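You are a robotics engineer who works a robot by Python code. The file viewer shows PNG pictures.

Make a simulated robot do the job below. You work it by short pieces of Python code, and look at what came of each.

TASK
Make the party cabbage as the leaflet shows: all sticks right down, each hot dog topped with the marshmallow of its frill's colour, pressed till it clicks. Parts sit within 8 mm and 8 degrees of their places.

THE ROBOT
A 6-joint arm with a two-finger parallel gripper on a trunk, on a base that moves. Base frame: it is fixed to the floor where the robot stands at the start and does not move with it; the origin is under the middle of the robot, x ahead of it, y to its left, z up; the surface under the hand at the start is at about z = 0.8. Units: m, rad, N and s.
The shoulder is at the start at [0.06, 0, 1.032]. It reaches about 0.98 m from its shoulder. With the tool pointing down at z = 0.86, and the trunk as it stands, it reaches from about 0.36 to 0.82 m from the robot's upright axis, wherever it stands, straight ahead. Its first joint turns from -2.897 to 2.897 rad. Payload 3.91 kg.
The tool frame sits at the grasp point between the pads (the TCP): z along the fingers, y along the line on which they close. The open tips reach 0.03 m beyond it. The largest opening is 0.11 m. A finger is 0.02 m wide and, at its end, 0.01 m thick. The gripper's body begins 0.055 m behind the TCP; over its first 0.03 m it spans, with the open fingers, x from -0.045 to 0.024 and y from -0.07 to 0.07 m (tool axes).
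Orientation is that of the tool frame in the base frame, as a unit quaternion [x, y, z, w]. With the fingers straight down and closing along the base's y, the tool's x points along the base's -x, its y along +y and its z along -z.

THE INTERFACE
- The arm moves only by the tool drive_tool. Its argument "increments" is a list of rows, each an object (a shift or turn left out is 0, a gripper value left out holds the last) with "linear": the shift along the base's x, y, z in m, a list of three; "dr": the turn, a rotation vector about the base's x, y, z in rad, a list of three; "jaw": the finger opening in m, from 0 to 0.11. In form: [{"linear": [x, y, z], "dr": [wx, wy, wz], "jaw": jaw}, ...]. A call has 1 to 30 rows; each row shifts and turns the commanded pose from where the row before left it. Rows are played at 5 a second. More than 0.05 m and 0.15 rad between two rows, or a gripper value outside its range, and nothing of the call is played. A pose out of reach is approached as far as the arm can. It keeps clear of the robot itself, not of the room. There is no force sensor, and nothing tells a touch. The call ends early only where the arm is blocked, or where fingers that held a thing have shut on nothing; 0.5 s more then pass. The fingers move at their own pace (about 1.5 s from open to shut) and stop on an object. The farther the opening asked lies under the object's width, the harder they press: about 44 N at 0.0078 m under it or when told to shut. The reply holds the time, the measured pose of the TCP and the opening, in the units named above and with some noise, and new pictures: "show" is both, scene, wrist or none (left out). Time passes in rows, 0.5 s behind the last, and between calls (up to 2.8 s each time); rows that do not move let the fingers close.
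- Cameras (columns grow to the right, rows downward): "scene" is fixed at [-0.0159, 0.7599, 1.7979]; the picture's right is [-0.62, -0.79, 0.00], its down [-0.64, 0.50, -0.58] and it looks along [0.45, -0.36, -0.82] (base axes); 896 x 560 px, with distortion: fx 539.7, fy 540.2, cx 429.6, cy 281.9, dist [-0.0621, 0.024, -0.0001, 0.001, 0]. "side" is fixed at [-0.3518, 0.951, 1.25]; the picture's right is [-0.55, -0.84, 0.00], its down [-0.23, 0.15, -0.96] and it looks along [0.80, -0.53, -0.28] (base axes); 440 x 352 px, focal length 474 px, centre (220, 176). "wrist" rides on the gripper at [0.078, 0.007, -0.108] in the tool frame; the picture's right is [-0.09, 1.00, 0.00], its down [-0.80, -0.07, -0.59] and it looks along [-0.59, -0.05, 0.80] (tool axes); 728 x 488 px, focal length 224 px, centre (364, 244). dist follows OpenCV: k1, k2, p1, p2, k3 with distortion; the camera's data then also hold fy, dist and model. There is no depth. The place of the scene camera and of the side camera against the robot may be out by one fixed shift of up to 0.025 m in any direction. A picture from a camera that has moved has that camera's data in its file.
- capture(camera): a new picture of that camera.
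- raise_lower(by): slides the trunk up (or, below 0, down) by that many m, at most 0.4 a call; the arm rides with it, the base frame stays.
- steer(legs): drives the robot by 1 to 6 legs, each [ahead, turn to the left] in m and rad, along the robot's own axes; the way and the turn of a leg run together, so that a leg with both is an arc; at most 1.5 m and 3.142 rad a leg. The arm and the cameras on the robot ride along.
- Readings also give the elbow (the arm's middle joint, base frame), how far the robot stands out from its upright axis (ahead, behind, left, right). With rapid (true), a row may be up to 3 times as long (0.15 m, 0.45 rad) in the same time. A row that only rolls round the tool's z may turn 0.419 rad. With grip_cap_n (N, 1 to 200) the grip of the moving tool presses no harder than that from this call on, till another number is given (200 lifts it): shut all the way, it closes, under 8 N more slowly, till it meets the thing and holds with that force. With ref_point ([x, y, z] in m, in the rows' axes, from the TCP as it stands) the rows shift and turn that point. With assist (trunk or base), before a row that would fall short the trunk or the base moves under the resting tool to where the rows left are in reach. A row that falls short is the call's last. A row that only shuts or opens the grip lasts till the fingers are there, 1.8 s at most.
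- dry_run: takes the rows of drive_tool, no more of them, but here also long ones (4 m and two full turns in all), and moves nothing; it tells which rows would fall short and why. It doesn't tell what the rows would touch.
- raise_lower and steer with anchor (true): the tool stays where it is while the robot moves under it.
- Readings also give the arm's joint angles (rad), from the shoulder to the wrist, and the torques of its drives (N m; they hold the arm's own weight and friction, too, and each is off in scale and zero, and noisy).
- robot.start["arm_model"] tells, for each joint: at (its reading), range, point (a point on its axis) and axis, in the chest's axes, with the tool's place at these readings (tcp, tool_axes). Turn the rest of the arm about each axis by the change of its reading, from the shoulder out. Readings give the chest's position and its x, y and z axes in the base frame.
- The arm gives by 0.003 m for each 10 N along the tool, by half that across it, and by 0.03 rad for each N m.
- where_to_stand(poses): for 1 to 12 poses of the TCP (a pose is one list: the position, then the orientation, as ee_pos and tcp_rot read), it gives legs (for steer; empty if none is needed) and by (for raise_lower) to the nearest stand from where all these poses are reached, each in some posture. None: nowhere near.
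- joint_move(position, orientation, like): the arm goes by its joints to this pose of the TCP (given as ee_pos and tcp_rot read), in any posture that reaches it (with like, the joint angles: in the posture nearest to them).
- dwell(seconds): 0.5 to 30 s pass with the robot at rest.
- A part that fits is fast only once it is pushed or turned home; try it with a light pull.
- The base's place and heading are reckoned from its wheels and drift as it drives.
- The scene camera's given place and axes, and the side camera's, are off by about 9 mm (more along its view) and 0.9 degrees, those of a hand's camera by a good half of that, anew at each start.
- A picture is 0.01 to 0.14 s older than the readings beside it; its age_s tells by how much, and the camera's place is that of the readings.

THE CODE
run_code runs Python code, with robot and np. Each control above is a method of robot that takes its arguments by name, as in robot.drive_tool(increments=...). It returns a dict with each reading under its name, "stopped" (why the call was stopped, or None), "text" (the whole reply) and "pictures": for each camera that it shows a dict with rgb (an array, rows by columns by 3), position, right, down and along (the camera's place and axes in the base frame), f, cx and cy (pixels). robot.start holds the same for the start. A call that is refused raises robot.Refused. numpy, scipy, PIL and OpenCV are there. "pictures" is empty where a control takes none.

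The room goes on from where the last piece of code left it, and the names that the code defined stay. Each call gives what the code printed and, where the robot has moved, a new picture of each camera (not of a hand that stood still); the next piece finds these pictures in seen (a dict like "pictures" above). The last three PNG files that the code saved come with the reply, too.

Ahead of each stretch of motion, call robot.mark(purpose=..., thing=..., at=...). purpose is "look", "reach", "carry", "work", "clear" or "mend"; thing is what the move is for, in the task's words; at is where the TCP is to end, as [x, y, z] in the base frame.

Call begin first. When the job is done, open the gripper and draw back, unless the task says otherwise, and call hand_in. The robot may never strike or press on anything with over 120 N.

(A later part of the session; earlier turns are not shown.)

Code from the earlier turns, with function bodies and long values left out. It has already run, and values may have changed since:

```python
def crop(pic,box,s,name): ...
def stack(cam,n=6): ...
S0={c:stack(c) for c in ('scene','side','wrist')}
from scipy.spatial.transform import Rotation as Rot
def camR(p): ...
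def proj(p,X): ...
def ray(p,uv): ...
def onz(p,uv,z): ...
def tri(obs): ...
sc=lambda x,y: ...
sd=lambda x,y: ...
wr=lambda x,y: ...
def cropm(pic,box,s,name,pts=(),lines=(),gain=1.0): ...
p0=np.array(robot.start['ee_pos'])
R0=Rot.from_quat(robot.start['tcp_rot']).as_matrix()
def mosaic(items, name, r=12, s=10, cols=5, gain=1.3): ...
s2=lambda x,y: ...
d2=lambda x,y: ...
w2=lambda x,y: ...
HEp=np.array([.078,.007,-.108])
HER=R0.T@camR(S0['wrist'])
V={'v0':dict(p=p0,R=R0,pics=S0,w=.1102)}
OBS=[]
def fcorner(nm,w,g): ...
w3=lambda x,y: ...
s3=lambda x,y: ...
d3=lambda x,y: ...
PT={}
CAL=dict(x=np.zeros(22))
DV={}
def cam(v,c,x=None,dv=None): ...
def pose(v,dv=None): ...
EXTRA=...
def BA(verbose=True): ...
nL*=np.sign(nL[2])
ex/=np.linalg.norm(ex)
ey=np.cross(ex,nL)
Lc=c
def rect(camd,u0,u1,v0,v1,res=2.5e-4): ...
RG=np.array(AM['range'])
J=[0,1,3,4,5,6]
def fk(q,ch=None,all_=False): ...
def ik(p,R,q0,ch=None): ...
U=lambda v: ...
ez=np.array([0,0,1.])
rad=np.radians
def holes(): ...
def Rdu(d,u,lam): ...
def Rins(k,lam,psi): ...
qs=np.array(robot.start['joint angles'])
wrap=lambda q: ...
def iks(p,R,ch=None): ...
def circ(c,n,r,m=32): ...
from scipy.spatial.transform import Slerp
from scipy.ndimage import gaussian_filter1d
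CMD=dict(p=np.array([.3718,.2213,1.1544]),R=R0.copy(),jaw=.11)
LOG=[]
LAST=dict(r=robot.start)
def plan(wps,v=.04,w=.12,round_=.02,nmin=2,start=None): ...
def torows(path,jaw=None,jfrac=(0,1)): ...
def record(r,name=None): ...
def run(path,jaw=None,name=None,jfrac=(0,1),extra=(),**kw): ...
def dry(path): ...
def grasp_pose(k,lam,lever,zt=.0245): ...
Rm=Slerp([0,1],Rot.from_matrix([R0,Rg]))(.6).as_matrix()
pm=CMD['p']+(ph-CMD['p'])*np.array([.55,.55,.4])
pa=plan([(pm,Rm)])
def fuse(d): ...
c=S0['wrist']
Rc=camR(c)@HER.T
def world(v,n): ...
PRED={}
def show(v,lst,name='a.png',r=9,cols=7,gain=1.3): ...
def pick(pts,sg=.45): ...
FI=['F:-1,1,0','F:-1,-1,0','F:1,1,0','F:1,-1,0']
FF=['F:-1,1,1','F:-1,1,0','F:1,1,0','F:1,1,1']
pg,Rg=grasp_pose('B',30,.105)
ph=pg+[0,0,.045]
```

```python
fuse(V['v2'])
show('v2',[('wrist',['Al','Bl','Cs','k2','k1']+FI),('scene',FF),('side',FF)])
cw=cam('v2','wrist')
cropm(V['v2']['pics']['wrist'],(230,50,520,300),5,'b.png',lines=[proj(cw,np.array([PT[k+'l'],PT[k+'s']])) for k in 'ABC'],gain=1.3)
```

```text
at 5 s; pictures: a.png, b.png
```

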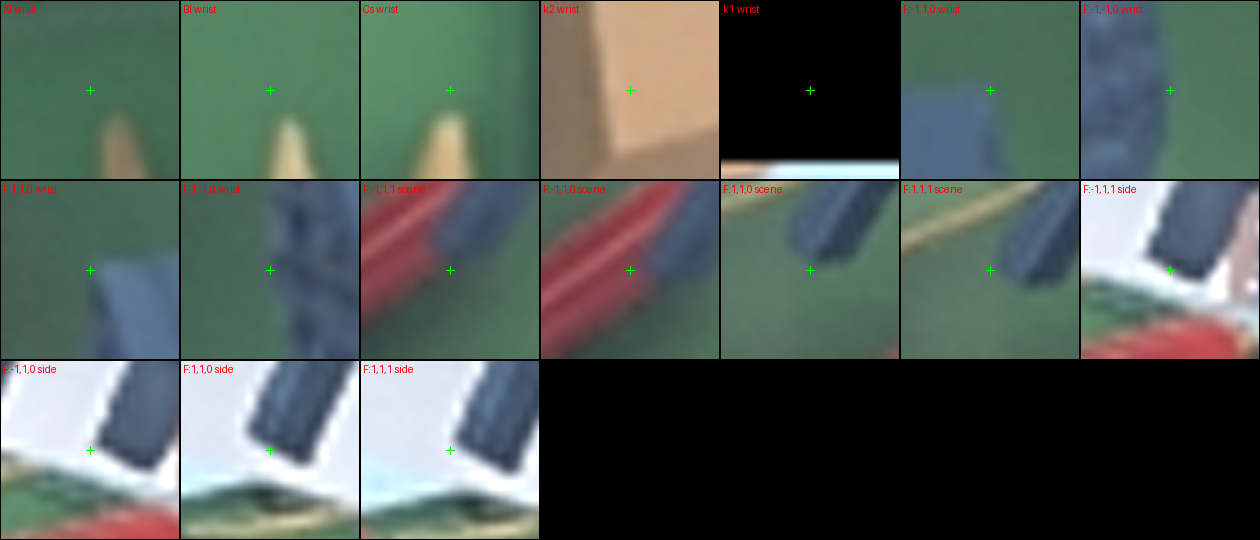

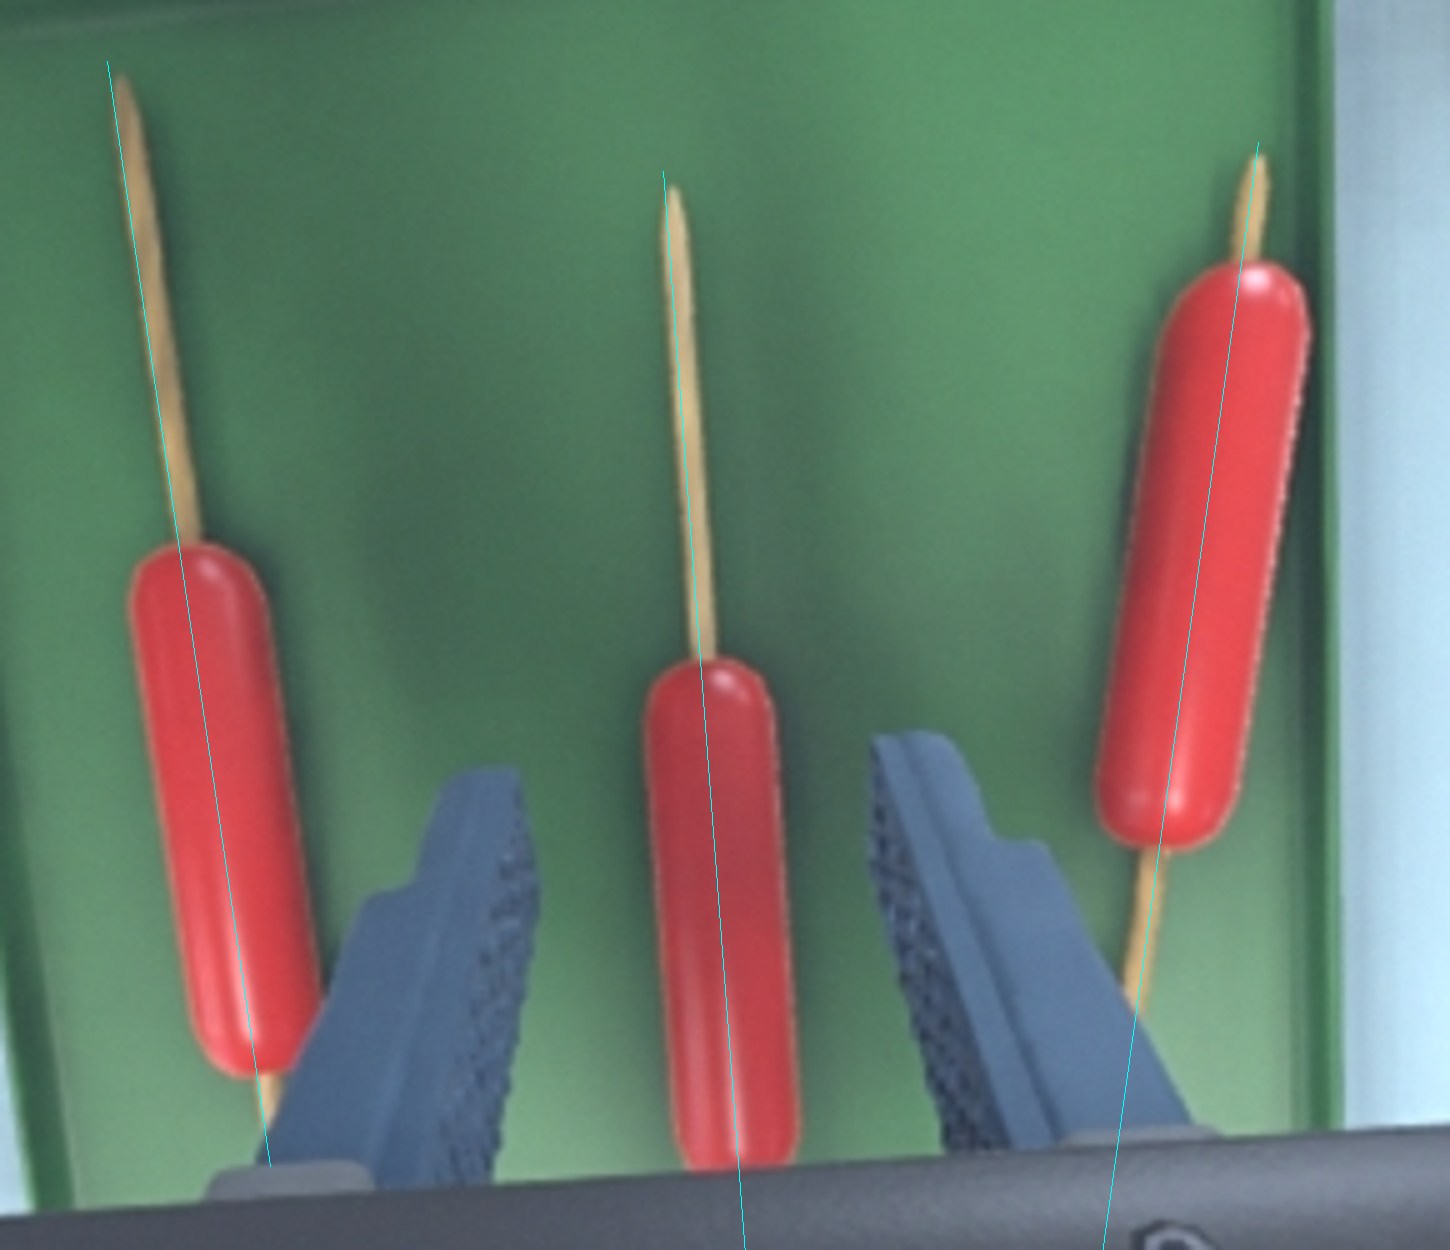

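```python
pick([(116,112,.5),(289,115,.5),(452,113,.5),(612,160,.7),(994,85),(1170,90),(90,263),(268,265),(807,268,.8),(1204,285,.7),(94,450,.7),(307,469,.7),(453,444,.7)][:8])
PRED['last']=PRED['last']
for (c,n,d) in [('side','F:-1,1,1',(3.3,1.4)),('side','F:-1,1,0',(.3,0))][:0]: pass
BA(); print({k:(PT[k],CAL['sP'][k]) for k in('Al','As','Bl','Bs','t1','yellow')})
from scipy.ndimage import map_coordinates
def samp(img,uv): return map_coordinates(img,[uv[...,1]-.5,uv[...,0]-.5],order=1,mode='nearest')
def fingerlines(v,c):
    p,R=pose(v);w=V[v]['w'];L=[]
    for s in(1,-1):
        q=np.array([fcorner('F:%d,%d,%d'%(s,x,o),w,CAL['x'][18:]) for x,o in((1,0),(1,1),(-1,1),(-1,0),(1,0))])
        L.append(proj(cam(v,c),p+q@R.T))
        for a in q[:4]: L.append(proj(cam(v,c),p+np.array([a,a-[0,0,.02]])@R.T))
    return L
cropm(V['v2']['pics']['scene'],(540,180,610,245),14,'a.png',lines=fingerlines('v2','scene'),gain=1.4)
cropm(V['v2']['pics']['side'],(335,150,400,215),14,'b.png',lines=fingerlines('v2','side'),gain=1.2)
cw=cam('v2','wrist');w4=lambda x,y:np.array([230+x/5,50+y/5]);z=PT['Bl'][2]
print('diam',np.linalg.norm(onz(cw,w4(656,900),z)-onz(cw,w4(787,891),z)),'stick',np.linalg.norm(onz(cw,w4(681,500),z)-onz(cw,w4(708,498),z)))
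for a in[(120,74),(189,543),(266,1076),(673,185),(704,658),(1259,153),(1246,261),(1156,848)]: print(a,onz(cw,w4(*a),z))
for a in[(1335,200),(1342,1100),(1305,200),(1314,1100),(1294,1100)]: print(a,onz(cw,w4(*a),.812),onz(cw,w4(*a),.804))
```

```text
cost 39.716384691613534 n 301 par 124
scene [-0.0009  0.0061 -0.0136 -0.0082 -0.0011 -0.0057] side [-0.0031  0.0106 -0.0137  0.0018 -0.0036 -0.0124]
wrist [-0.0037  0.0012  0.0077 -0.0009 -0.0018  0.0021] +- [0.0004 0.0005 0.0008 0.0021 0.0024 0.0019] fing [-0.0004  0.0007  0.     -0.0006]
{'Al': (array([0.3459, 0.1381, 0.8139]), array([0.0007, 0.0007, 0.0012])), 'As': (array([ 0.3551, -0.0453,  0.8138]), array([0.0013, 0.0017, 0.0015])), 'Bl': (array([0.4345, 0.1142, 0.8141]), array([0.0006, 0.0007, 0.0013])), 'Bs': (array([ 0.4392, -0.0693,  0.8138]), array([0.0015, 0.0019, 0.0015])), 't1': (array([ 0.293 , -0.1568,  0.7965]), array([0.001 , 0.002 , 0.0024])), 'yellow': (array([0.4014, 0.2942, 0.8921]), array([0.0006, 0.0007, 0.001 ]))}
diam 0.022519316822463446 stick 0.0044687713839363504
(120, 74) [0.3459 0.1379 0.8141]
(189, 543) [0.3498 0.064  0.8141]
(266, 1076) [ 0.3544 -0.0282  0.8141]
(673, 185) [0.4347 0.114  0.8141]
(704, 658) [0.436  0.0398 0.8141]
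(1259, 153) [0.5263 0.1114 0.8141]
(1246, 261) [0.5244 0.0956 0.8141]
(1156, 848) [0.5101 0.0041 0.8141]
(1335, 200) [0.539  0.1046 0.812 ] [0.5432 0.1085 0.804 ]
(1342, 1100) [ 0.5421 -0.0409  0.812 ] [ 0.5464 -0.0429  0.804 ]
(1305, 200) [0.5344 0.105  0.812 ] [0.5384 0.1089 0.804 ]
(1314, 1100) [ 0.5374 -0.0407  0.812 ] [ 0.5415 -0.0427  0.804 ]
(1294, 1100) [ 0.5341 -0.0405  0.812 ] [ 0.538  -0.0426  0.804 ]
at 5 s; pictures: a.png, b.png
```

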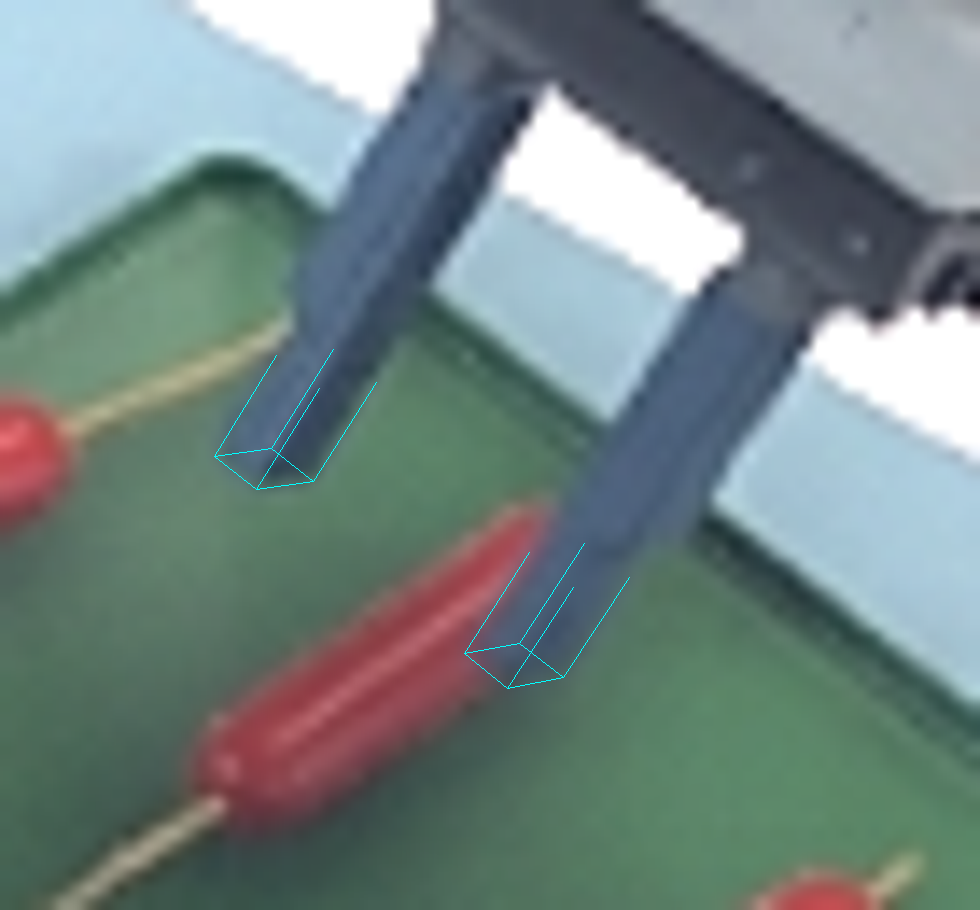

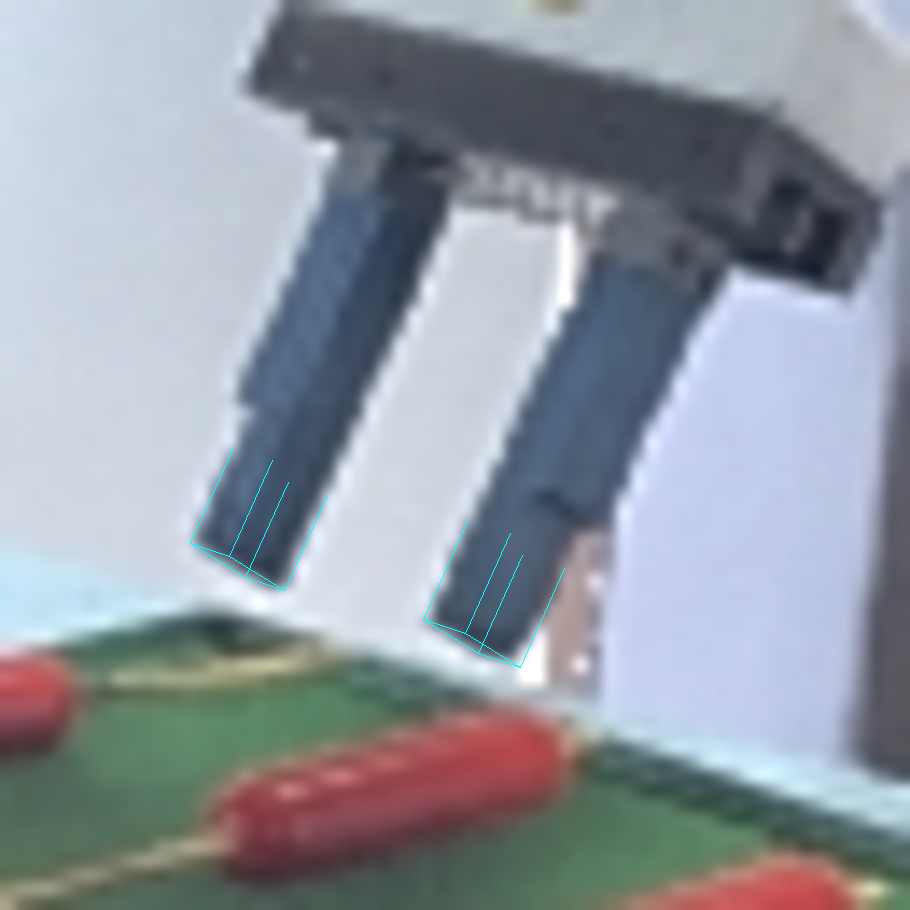

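```python
def gp(tipxy,endxy,lam,lever,zt,z=.8142):
    s=U(np.r_[np.array(tipxy)-endxy,0]);R=Rdu(s,ez,rad(lam));g=np.r_[tipxy,z]-lever*s; return g-zt*R[:,2],R
print(onz(cw,w4(736,1130),z))
eB=onz(cw,w4(736,1130),z)[:2]
pg,Rg=gp(PT['Bl'][:2],eB,30,.103,.0258); print(pg)
robot.mark(purpose='reach',thing='hot dog',at=pg.tolist())
r=run(plan([(pg+[.0008,0,.0006],Rg)],v=.02),extra=[dict(jaw=0.)],name='v3',grip_cap_n=30)
```

```text
[ 0.4376 -0.0414  0.8141]
[ 0.4368 -0.0017  0.8365]
t 7.4 stop None p [ 0.4378 -0.0029  0.837 ] w 0.0203 q [0.269 0.548 0.    2.269 0.855 0.682 0.51 ] tau [0.16, -16.19, 0.07, -3.56, 0.08, 0.52, -0.04] chest [0.0006, 0.0008, 1.0312]
  read-cmd [ 0.2 -1.2 -0.1 -1.8  4.1  3.3] fk-cmd [ 0.6 -0.5 -0.4 -3.3  2.1  1.9]
  cam-cmd [-1.2 -1.8  0.2 -4.6  2.5  0. ]
at 7 s; pictures: scene, wrist, side
```

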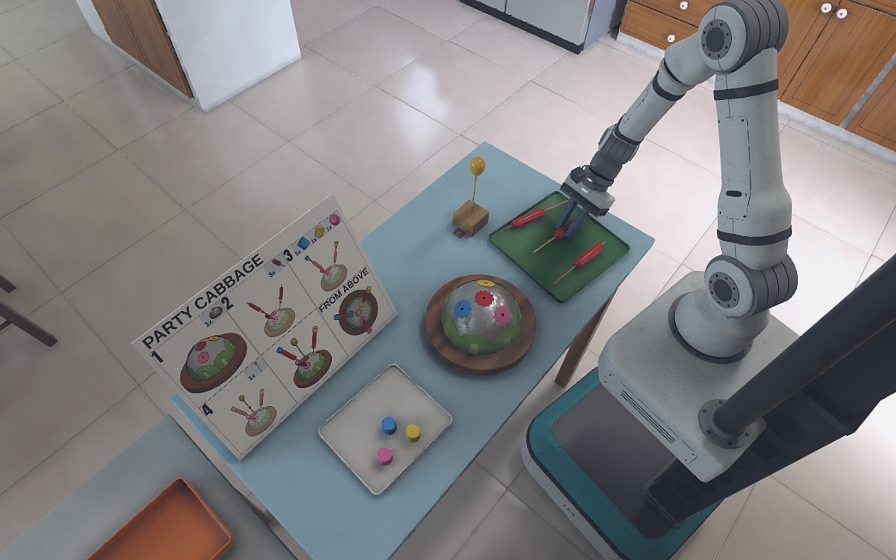

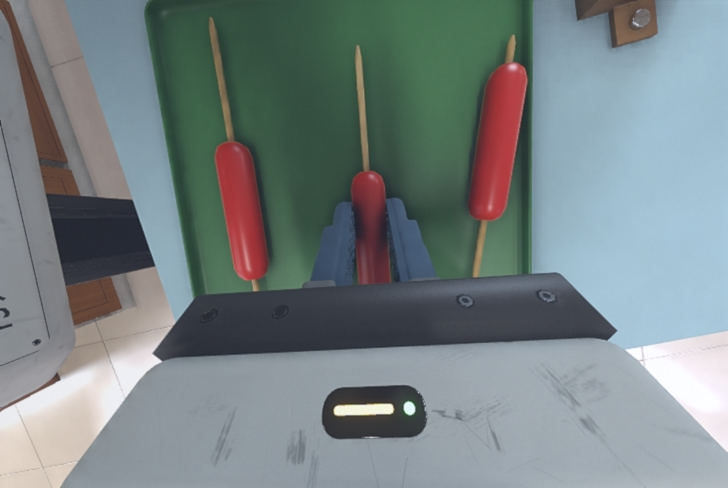

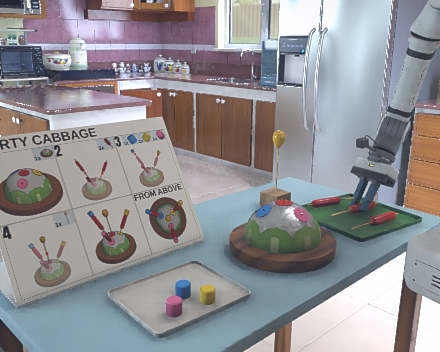

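```python
fuse(V['v3'])
show('v3',[('wrist',['Al','Bl','Cs','F:-1,1,0','F:1,1,0'])],r=12,cols=5)
def boxpts(lo,hi,st=.008):
    g=np.stack(np.meshgrid(*[np.linspace(a,b,max(2,int((b-a)/st)+1)) for a,b in zip(lo,hi)]),-1).reshape(-1,3)
    return g[(np.isclose(g,lo)|np.isclose(g,hi)).any(1)]
def handpts(w):
    L=[boxpts((-.045,-.072,-.095),(.026,.072,-.055)),boxpts((.062,-.018,-.148),(.112,.032,-.095))]
    for s in(1,-1):
        L+=[boxpts((-.01,w/2,.005),(.01,w/2+.01,.03),.005)*[1,s,1],boxpts((-.01,w/2,-.055),(.01,w/2+.016,.005),.005)*[1,s,1]]
    L+=[circ(np.array([0,0,-z]),ez,.042 if z<.17 else .05,16) for z in np.arange(.1,.245,.012)]
    return np.concatenate(L)
def segd(X,a,b):
    t=np.clip((X-a)@(b-a)/max((b-a)@(b-a),1e-12),0,1);return np.linalg.norm(X-a-t[:,None]*(b-a),axis=1)
CC=PT['red']-[0,0,.08]
OBST={'cab':(CC,CC,.081),'bal':(np.r_[PT['bh'][:2],.99],np.r_[PT['bh'][:2],.995],.02),'bstick':(PT['bh'],np.r_[PT['bh'][:2],.99],.003),'block':(PT['bh']-[0,0,.03],PT['bh']-[0,0,.02],.047)}
def clear(path,w,held=None,skip=()):
    hp=handpts(w); hp=hp if held is None else np.r_[hp,held]; out={}
    for i,(p,R) in enumerate(path):
        X=p+hp@R.T; D={k:(segd(X,a,b)-r).min() for k,(a,b,r) in OBST.items() if k not in skip}
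        Y=X-Lc; u=Y@ex;v=Y@ey; D['leaf']=np.sqrt((Y@nL)**2+(u-np.clip(u,-.24,.195))**2+(v-np.clip(v,-.17,.145))**2).min(); D['table']=X[:,2].min()-.803
        for k,d in D.items():
            if k not in out or d<out[k][0]: out[k]=(round(float(d),3),i)
    print(out)
def qpath(path,q=None,ch=None):
    q=np.array(LAST['r']['joint angles']) if q is None else q; L=[];ch=np.array(LAST['r']['chest position']) if ch is None else ch
    for p,R in path: q,e=ik(p,R,q,ch);L.append(q)
    L=np.array(L);print('qend',L[-1].round(2),'margin',np.minimum(L-RG[:,0],RG[:,1]-L).min(0)[J].round(2),'min|q6|',abs(L[:,5]).min().round(2),'maxstep',abs(np.diff(L,axis=0)).max().round(2)); return L
H=holes()
p3,R3=pose('v3'); tipT=R3.T@(PT['Bl']-p3); dT=np.array([np.cos(rad(30)),0,.5]); print(tipT)
Ri=Rins('blue',rad(30),rad(-18)); h,n=H['blue']
uI=Ri@np.array([.5,0,-.866])
pi_=h+.02*n+.012*uI-Ri@tipT
sl=Slerp([0,1],Rot.from_matrix([CMD['R'],Ri]))
print((Rot.from_matrix(Ri@CMD['R'].T)).as_rotvec(),pi_)
wp=[(CMD['p']+[0,0,.07],CMD['R']),(np.array([.415,.12,1.02]),sl(.35).as_matrix()),(np.array([.41,.31,1.065]),sl(.8).as_matrix()),(pi_,Ri)]
pa=plan(wp,w=.14,round_=.03); held=tipT-np.linspace(0,.184,20)[:,None]*dT
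clear(pa,.022,held);qpath(pa);dry(pa)
V['tmp']=dict(p=pi_,R=Ri,pics={},w=.02);print(proj(cam('tmp','wrist'),np.array([H[k][0] for k in H])))
```

```text
[ 0.0901 -0.0005  0.0781]
[ 0.215  -1.4163  2.6326] [0.4098 0.4183 1.0224]
{'cab': (0.019, 24), 'bal': (0.103, 12), 'bstick': (0.121, 12), 'block': (0.124, 0), 'leaf': (0.141, 25), 'table': (0.016, 0)}
qend [-0.71  0.36  0.    1.84  0.62  0.83 -1.17] margin [2.15 1.55 0.28 2.03 1.03 1.83] min|q6| 0.7 maxstep 0.09
26 rows every row is in reach
[[ 469.0849 -178.9778]
 [ 355.2839   24.2718]
 [ 269.1411 -266.1198]
 [ 376.8658 -100.8566]]
at 7 s; pictures: scene, wrist, side, a.png
```

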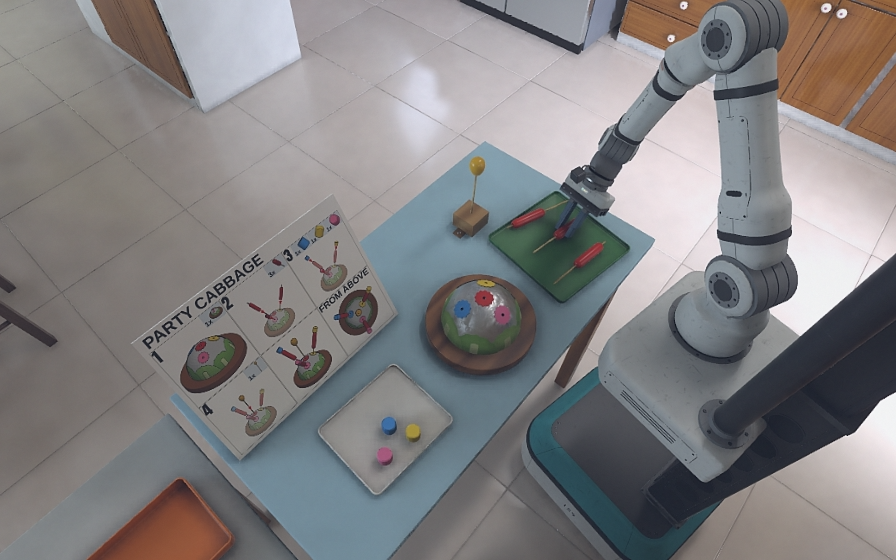

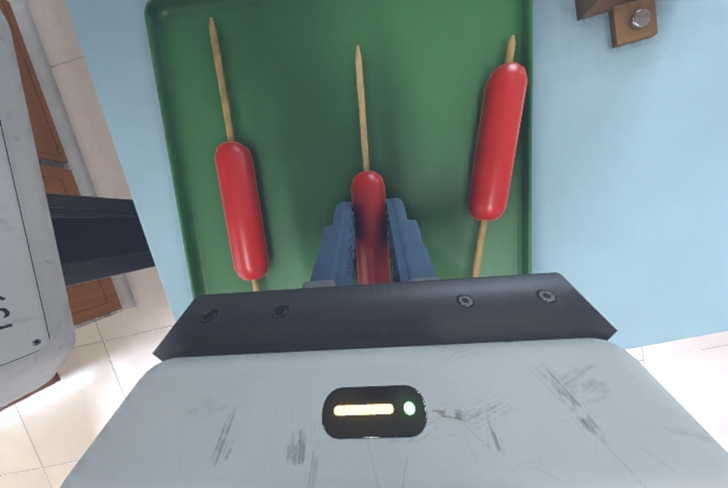

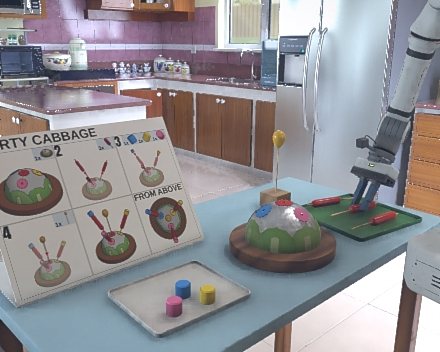

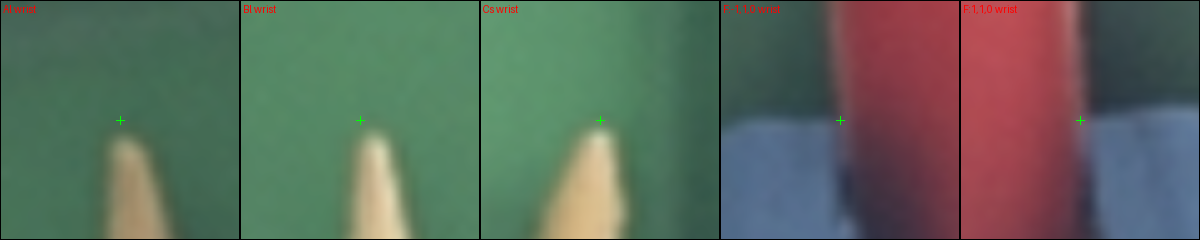

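```python
pick([(122,133,.5),(602,129,.5)])
uvB=PRED['v3','wrist','Bl']+[1.4,1.2]; print(uvB)
BA(False); H=holes()
for i,(p,R) in enumerate(pa):
    V['tmp']=dict(p=p,R=R,pics={},w=.02);print(i,p,proj(cam('tmp','wrist'),np.array([H[k][0] for k in H])).round().tolist(),(p+R@tipT).round(3))
```

```text
[357.7032  44.8267]
0 [ 0.4376 -0.0016  0.8498] [[-166.0, -1034.0], [10.0, -1549.0], [148.0, -986.0], [-153.0, -1712.0]] [0.435 0.115 0.827]
1 [ 0.4374 -0.0008  0.8743] [[6.0, -649.0], [145.0, -935.0], [225.0, -604.0], [65.0, -944.0]] [0.434 0.116 0.852]
2 [0.4364 0.0048 0.9044] [[133.0, -419.0], [250.0, -584.0], [294.0, -365.0], [202.0, -560.0]] [0.429 0.122 0.882]
3 [0.4341 0.0172 0.9239] [[219.0, -326.0], [334.0, -429.0], [354.0, -251.0], [295.0, -406.0]] [0.416 0.133 0.902]
4 [0.4313 0.0326 0.9389] [[287.0, -257.0], [399.0, -314.0], [398.0, -164.0], [365.0, -296.0]] [0.402 0.146 0.917]
5 [0.4283 0.0482 0.9535] [[337.0, -191.0], [439.0, -215.0], [425.0, -91.0], [409.0, -201.0]] [0.387 0.157 0.93 ]
6 [0.4254 0.0639 0.968 ] [[371.0, -130.0], [461.0, -132.0], [438.0, -30.0], [434.0, -122.0]] [0.373 0.168 0.942]
7 [0.4225 0.0796 0.9825] [[392.0, -77.0], [471.0, -64.0], [441.0, 21.0], [446.0, -57.0]] [0.36  0.177 0.954]
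8 [0.4196 0.0953 0.997 ] [[402.0, -32.0], [471.0, -9.0], [438.0, 61.0], [448.0, -4.0]] [0.348 0.185 0.965]
9 [0.4169 0.1113 1.0106] [[407.0, 5.0], [466.0, 35.0], [430.0, 93.0], [445.0, 37.0]] [0.337 0.192 0.975]
10 [0.4151 0.1285 1.0205] [[406.0, 32.0], [459.0, 68.0], [420.0, 117.0], [439.0, 68.0]] [0.329 0.2   0.98 ]
11 [0.4143 0.1471 1.0263] [[404.0, 52.0], [450.0, 94.0], [409.0, 134.0], [431.0, 91.0]] [0.323 0.208 0.981]
12 [0.4138 0.1661 1.0309] [[399.0, 67.0], [440.0, 114.0], [396.0, 148.0], [421.0, 109.0]] [0.319 0.217 0.98 ]
13 [0.4133 0.1851 1.0354] [[393.0, 78.0], [429.0, 130.0], [382.0, 156.0], [410.0, 123.0]] [0.316 0.225 0.979]
14 [0.4128 0.2041 1.0399] [[385.0, 85.0], [416.0, 142.0], [366.0, 161.0], [398.0, 132.0]] [0.315 0.233 0.978]
15 [0.4123 0.2232 1.0444] [[377.0, 87.0], [403.0, 149.0], [351.0, 161.0], [385.0, 136.0]] [0.316 0.241 0.976]
16 [0.4118 0.2422 1.0489] [[369.0, 85.0], [390.0, 153.0], [334.0, 157.0], [373.0, 137.0]] [0.319 0.249 0.975]
17 [0.4113 0.2612 1.0534] [[362.0, 79.0], [377.0, 152.0], [318.0, 148.0], [360.0, 133.0]] [0.323 0.258 0.973]
18 [0.4108 0.2803 1.0579] [[357.0, 68.0], [365.0, 148.0], [303.0, 133.0], [349.0, 124.0]] [0.329 0.268 0.972]
19 [0.4103 0.2999 1.061 ] [[354.0, 52.0], [354.0, 140.0], [289.0, 112.0], [339.0, 110.0]] [0.336 0.279 0.97 ]
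20 [0.41   0.3214 1.0588] [[355.0, 30.0], [345.0, 128.0], [275.0, 83.0], [333.0, 91.0]] [0.344 0.293 0.963]
21 [0.4099 0.3451 1.0511] [[363.0, -1.0], [340.0, 113.0], [264.0, 42.0], [330.0, 64.0]] [0.354 0.311 0.951]
22 [0.4099 0.3695 1.0416] [[381.0, -44.0], [339.0, 91.0], [255.0, -18.0], [333.0, 27.0]] [0.365 0.33  0.938]
23 [0.4099 0.3939 1.032 ] [[413.0, -101.0], [343.0, 63.0], [254.0, -111.0], [346.0, -25.0]] [0.377 0.351 0.926]
24 [0.4098 0.4102 1.0256] [[447.0, -150.0], [350.0, 38.0], [261.0, -204.0], [364.0, -72.0]] [0.385 0.366 0.918]
25 [0.4098 0.4183 1.0224] [[469.0, -179.0], [355.0, 24.0], [269.0, -266.0], [377.0, -101.0]] [0.389 0.373 0.914]
at 7 s; pictures: none, as the robot has not moved
```

```python
robot.mark(purpose='carry',thing='hot dog',at=(H['blue'][0]-.05*H['blue'][1]-Ri@tipT).tolist())
mid=pa[19]
r=run(plan(wp[:2]+[mid],w=.14,round_=.03),name='v4'); fuse(V['v4'])
o,d=ray(cam('v3','wrist'),uvB);p3,R3=pose('v3');PT['T:B']=R3.T@(o+d*(.8142-o[2])/d[2]-p3);print(PT['T:B'])
show('v4',[('wrist',['red','blue','pink','yellow','T:B','L1']),('scene',['T:B']),('side',['T:B'])],r=12,cols=4)
```

```text
t 12.1 stop None p [0.409  0.3    1.0622] w 0.0203 q [-0.485  0.164  0.     2.019  0.66   0.946 -0.709] tau [0.26, -12.76, -0.01, -6.98, 0.47, 0.01, -0.06] chest [0.0005, 0.0008, 1.0312]
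  read-cmd [-1.3  0.1  1.2 -1.3 -1.   0.1] fk-cmd [ 0.5  0.7  0.9  0.4 -1.  -1.2]
  cam-cmd [-1.2 -0.3  1.6  0.9 -1.1 -1.5]
[0.0894 0.0003 0.0776]
at 12 s; pictures: scene, wrist, side, a.png
```

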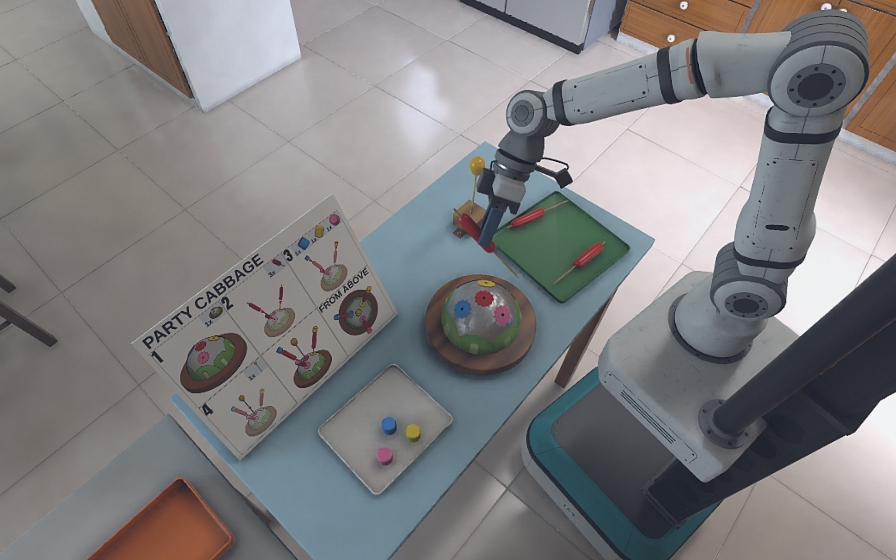

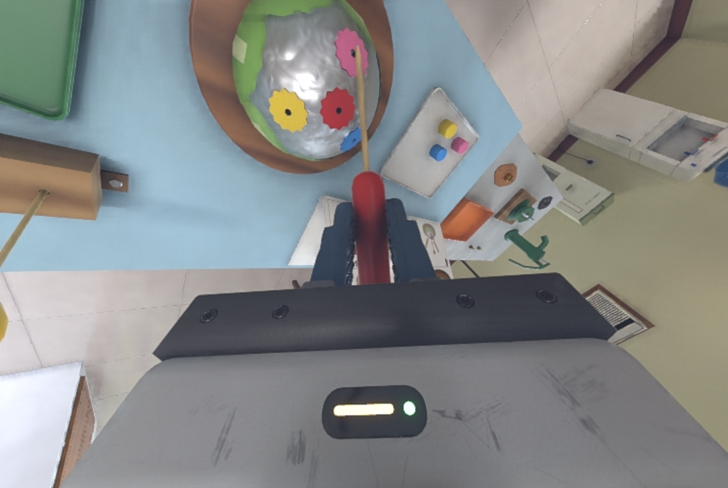

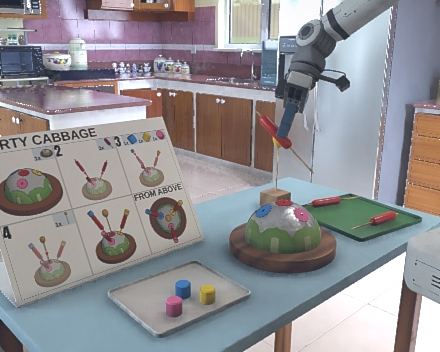

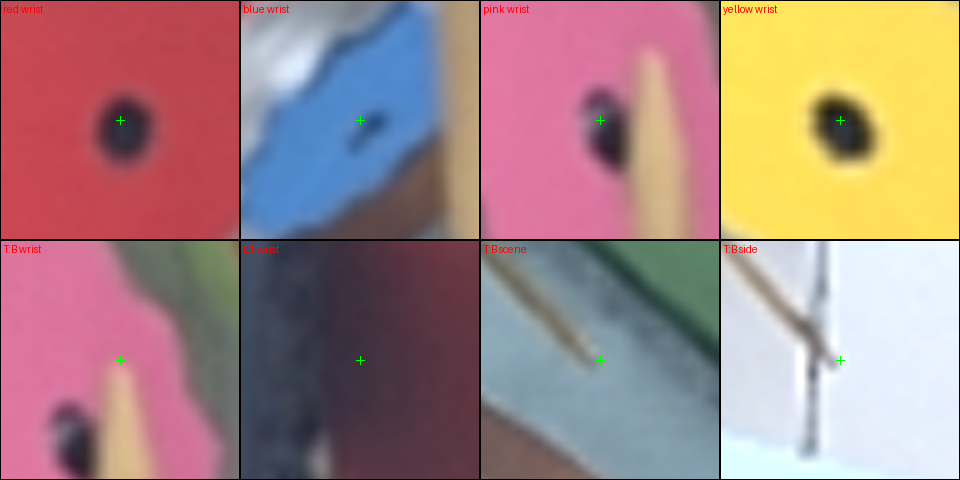

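```python
pick([(124,130,.2),(367,133,.3),(608,131,.3),(843,127,.2),(121,359,.3),(598,371,.6),(838,369,.6)])
BA()
show('v4',[('wrist',['mB','mY','mP','bh','k3','k4'])],r=12,cols=6)
def dogline(v,c,tip,d):
    p,R=pose(v);return proj(cam(v,c),p+np.array([tip+.01*d,tip-.195*d])@R.T)
cropm(V['v4']['pics']['scene'],(445,195,535,285),11,'b.png',lines=[dogline('v4','scene',PT['T:B'],dT)]+fingerlines('v4','scene'),gain=1.4)
cropm(V['v4']['pics']['side'],(245,95,325,180),12,'c.png',lines=[dogline('v4','side',PT['T:B'],dT)]+fingerlines('v4','side'),gain=1.1)
for k in('red','blue','pink','yellow','T:B'):print(k,PT[k],CAL['sP'][k])
```

```text
cost 42.22811621281816 n 331 par 139
scene [-0.0003  0.006  -0.0125 -0.009  -0.0011 -0.0046] side [-0.0025  0.0112 -0.0121  0.0008 -0.0031 -0.0114]
wrist [-0.0038  0.0013  0.0076 -0.0002 -0.0016  0.0027] +- [0.0004 0.0004 0.0007 0.002  0.0023 0.0015] fing [-0.0004  0.0007 -0.     -0.0006]
red [0.3704 0.3288 0.9063] [0.0004 0.0006 0.0009]
blue [0.3846 0.3728 0.8919] [0.0005 0.0007 0.0009]
pink [0.3253 0.3184 0.8924] [0.0004 0.0006 0.0009]
yellow [0.4015 0.2943 0.8922] [0.0004 0.0006 0.001 ]
T:B [0.0897 0.0004 0.0793] [0.0003 0.0003 0.0013]
at 12 s; pictures: a.png, b.png, c.png
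```

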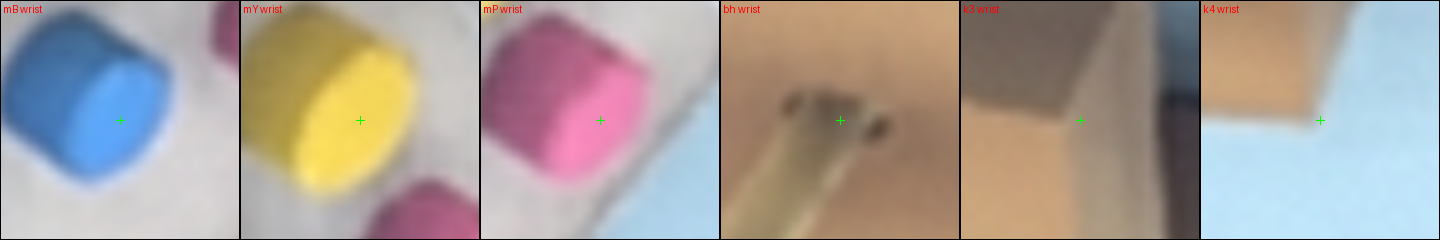

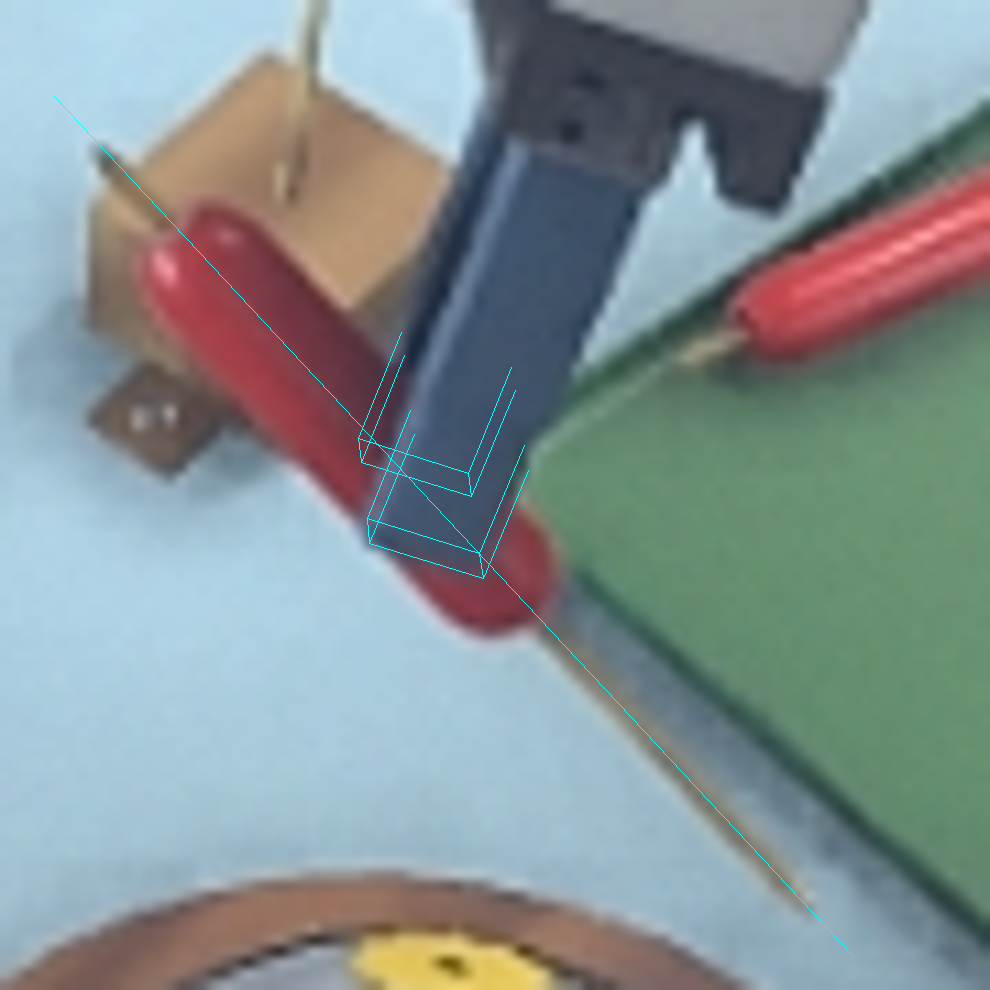

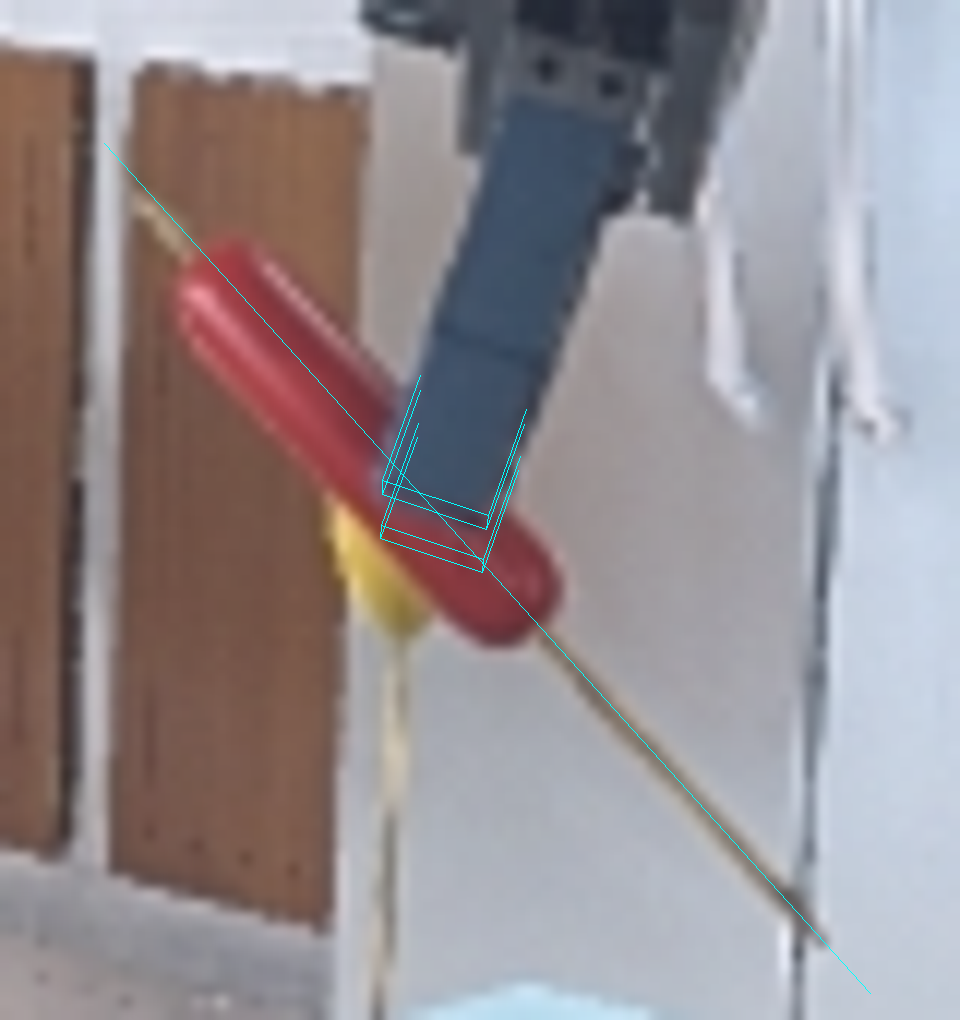

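```python
pick([(118,121,.5),(355,122,.5),(595,122,.5),(836,116,.6),(1063,121,.7),(1315,129,.6)])
OBS.append(('v4','scene','T:Bs',np.array([445+94/11,195+146/11]),.6));OBS.append(('v4','side','T:Bs',np.array([245+129/12,95+189/12]),.6))
PT['T:Bs']=PT['T:B']-.183*dT
EXTRA.append(lambda P:[(P['T:Bs'][1]*.56+P['T:B'][1]*.44)/3e-4,(np.linalg.norm(P['T:Bs']-P['T:B'])-.1825)/1e-3])
BA(); H=holes(); tipT=PT['T:B'].copy(); dT=U(tipT-PT['T:Bs']); print(tipT,PT['T:Bs'],dT,np.degrees(np.arcsin(dT[2])))
def align(R,dT,d):
    a=R@dT; ax=np.cross(a,d); return Rot.from_rotvec(ax/max(np.linalg.norm(ax),1e-12)*np.arctan2(np.linalg.norm(ax),a@d)).as_matrix()@R
h,n=H['blue']; Ri=align(Rins('blue',rad(30),rad(-18)),dT,-n)
pa=plan([(h+.035*n-Ri@tipT,Ri),(h+.008*n-Ri@tipT,Ri)],v=.025,w=.1,round_=.012); clear(pa,.022,held)
r=run(pa,name='v5'); fuse(V['v5'])
show('v5',[('wrist',['blue','T:B']),('scene',['blue','T:B','T:Bs']),('side',['blue','T:B','T:Bs'])],r=14,cols=4)
```

```text
cost 45.88558919985614 n 349 par 142
scene [-0.0001  0.0055 -0.0134 -0.0086 -0.0012 -0.0042] side [-0.0016  0.0104 -0.0124  0.0009 -0.003  -0.0108]
wrist [-0.0039  0.0013  0.0076 -0.0002 -0.0009  0.0031] +- [0.0003 0.0004 0.0006 0.0017 0.0021 0.0014] fing [-0.0004  0.0007  0.     -0.0006]
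[0.0896 0.0005 0.0787] [-0.0702 -0.0003 -0.0117] [0.8704 0.0044 0.4924] 29.497394078159832
{'cab': (0.008, 9), 'bal': (0.152, 0), 'bstick': (0.171, 0), 'block': (0.25, 1), 'leaf': (0.135, 9), 'table': (0.096, 9)}
t 14.4 stop None p [0.4073 0.4192 1.0091] w 0.0203 q [-0.714  0.382  0.     1.861  0.658  0.796 -1.216] tau [0.05, -17.88, 0.25, -7.3, 0.25, 0.01, 0.01] chest [0.0007, 0.0008, 1.0312]
  read-cmd [-0.3 -1.2  1.4  0.5  4.7  3.3] fk-cmd [ 0.4 -0.2  0.1  0.1  3.8  3.2]
  cam-cmd [-0.6 -0.1  0.3  2.   5.5 -0.1]
at 14 s; pictures: scene, wrist, side, a.png
```

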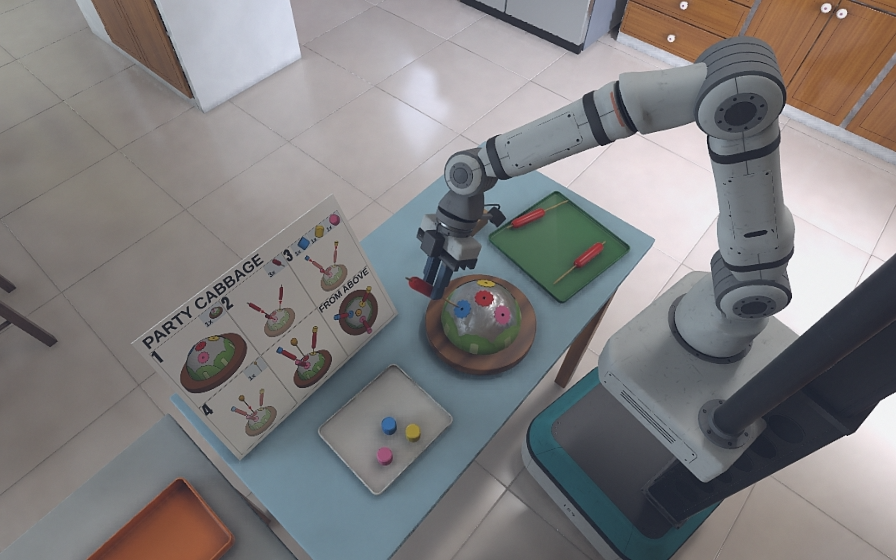

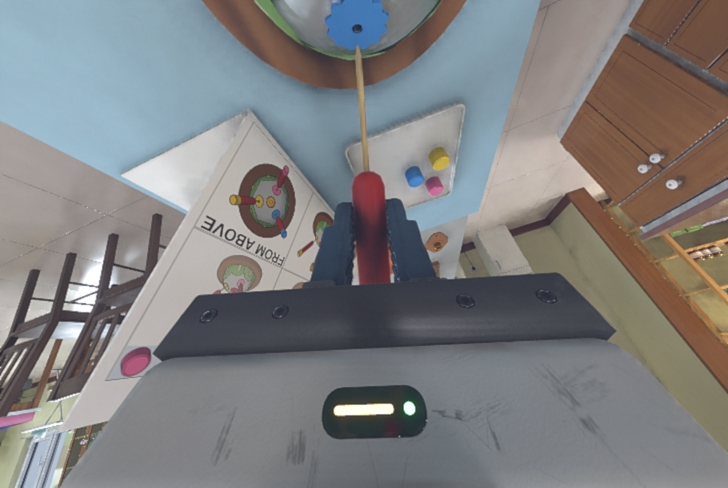

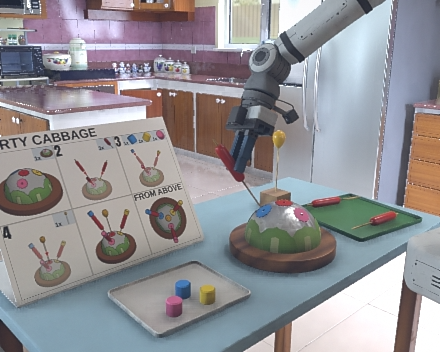

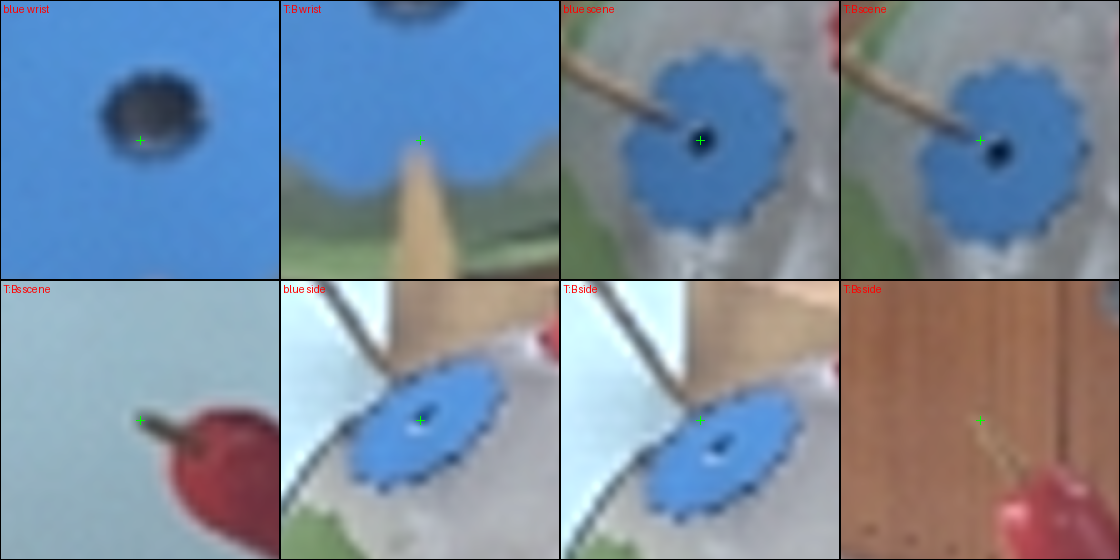

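```python
pick([(153,116,.2),(419,141,.3),(701,141,.25),(137,419,.6),(978,421,.6)])
BA(); H=holes(); tipT=PT['T:B'].copy(); dT=U(tipT-PT['T:Bs'])
def offs(v,tipT,k):
    p,R=pose(v);h,n=H[k];e=p+R@tipT-h; y=R[:,1];u=np.cross(y,n); print('along',round(e@n*1e3,2),'lat y',round(e@y*1e3,2),'lat u',round(e@u*1e3,2),'u',u.round(2),'ang',np.degrees(np.arccos(min(1,-(R@dT)@n))).round(2),'dv',DV.get(v)); return e-(e@n)*n
e=offs('v5',tipT,'blue');print(tipT,H)
cropm(V['v5']['pics']['scene'],(400,265,480,325),14,'b.png',lines=[dogline('v5','scene',tipT,dT)],gain=1.4)
cropm(V['v5']['pics']['side'],(205,135,285,225),12,'c.png',lines=[dogline('v5','side',tipT,dT)],gain=1.1)
show('v5',[('wrist',['mB','mY','mP','L1','L5'])],r=14,cols=5,gain=1.1)
```

```text
cost 47.46460911331343 n 365 par 148
scene [ 0.0003  0.0046 -0.0145 -0.0087 -0.0011 -0.0052] side [-0.0012  0.0088 -0.0126  0.0007 -0.0036 -0.0116]
wrist [-0.0039  0.0013  0.0078  0.0003 -0.001   0.0023] +- [0.0003 0.0004 0.0006 0.0017 0.0019 0.0013] fing [-0.0004  0.0006  0.0001 -0.0007]
along 8.78 lat y -0.4 lat u 0.07 u [-0.06  0.84 -0.55] ang 0.12 dv [ 0.0003  0.0003  0.      0.0004 -0.0004  0.0001]
[0.0895 0.0003 0.0787] {'pink': (array([0.3252, 0.318 , 0.8928]), array([-0.5595, -0.1261,  0.8192])), 'blue': (array([0.3841, 0.3721, 0.8923]), array([0.1734, 0.5468, 0.8192])), 'yellow': (array([0.4012, 0.294 , 0.8926]), array([ 0.3864, -0.4239,  0.8192])), 'red': (array([0.3701, 0.3283, 0.9067]), array([0., 0., 1.]))}
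at 14 s; pictures: b.png, c.png, a.png
```

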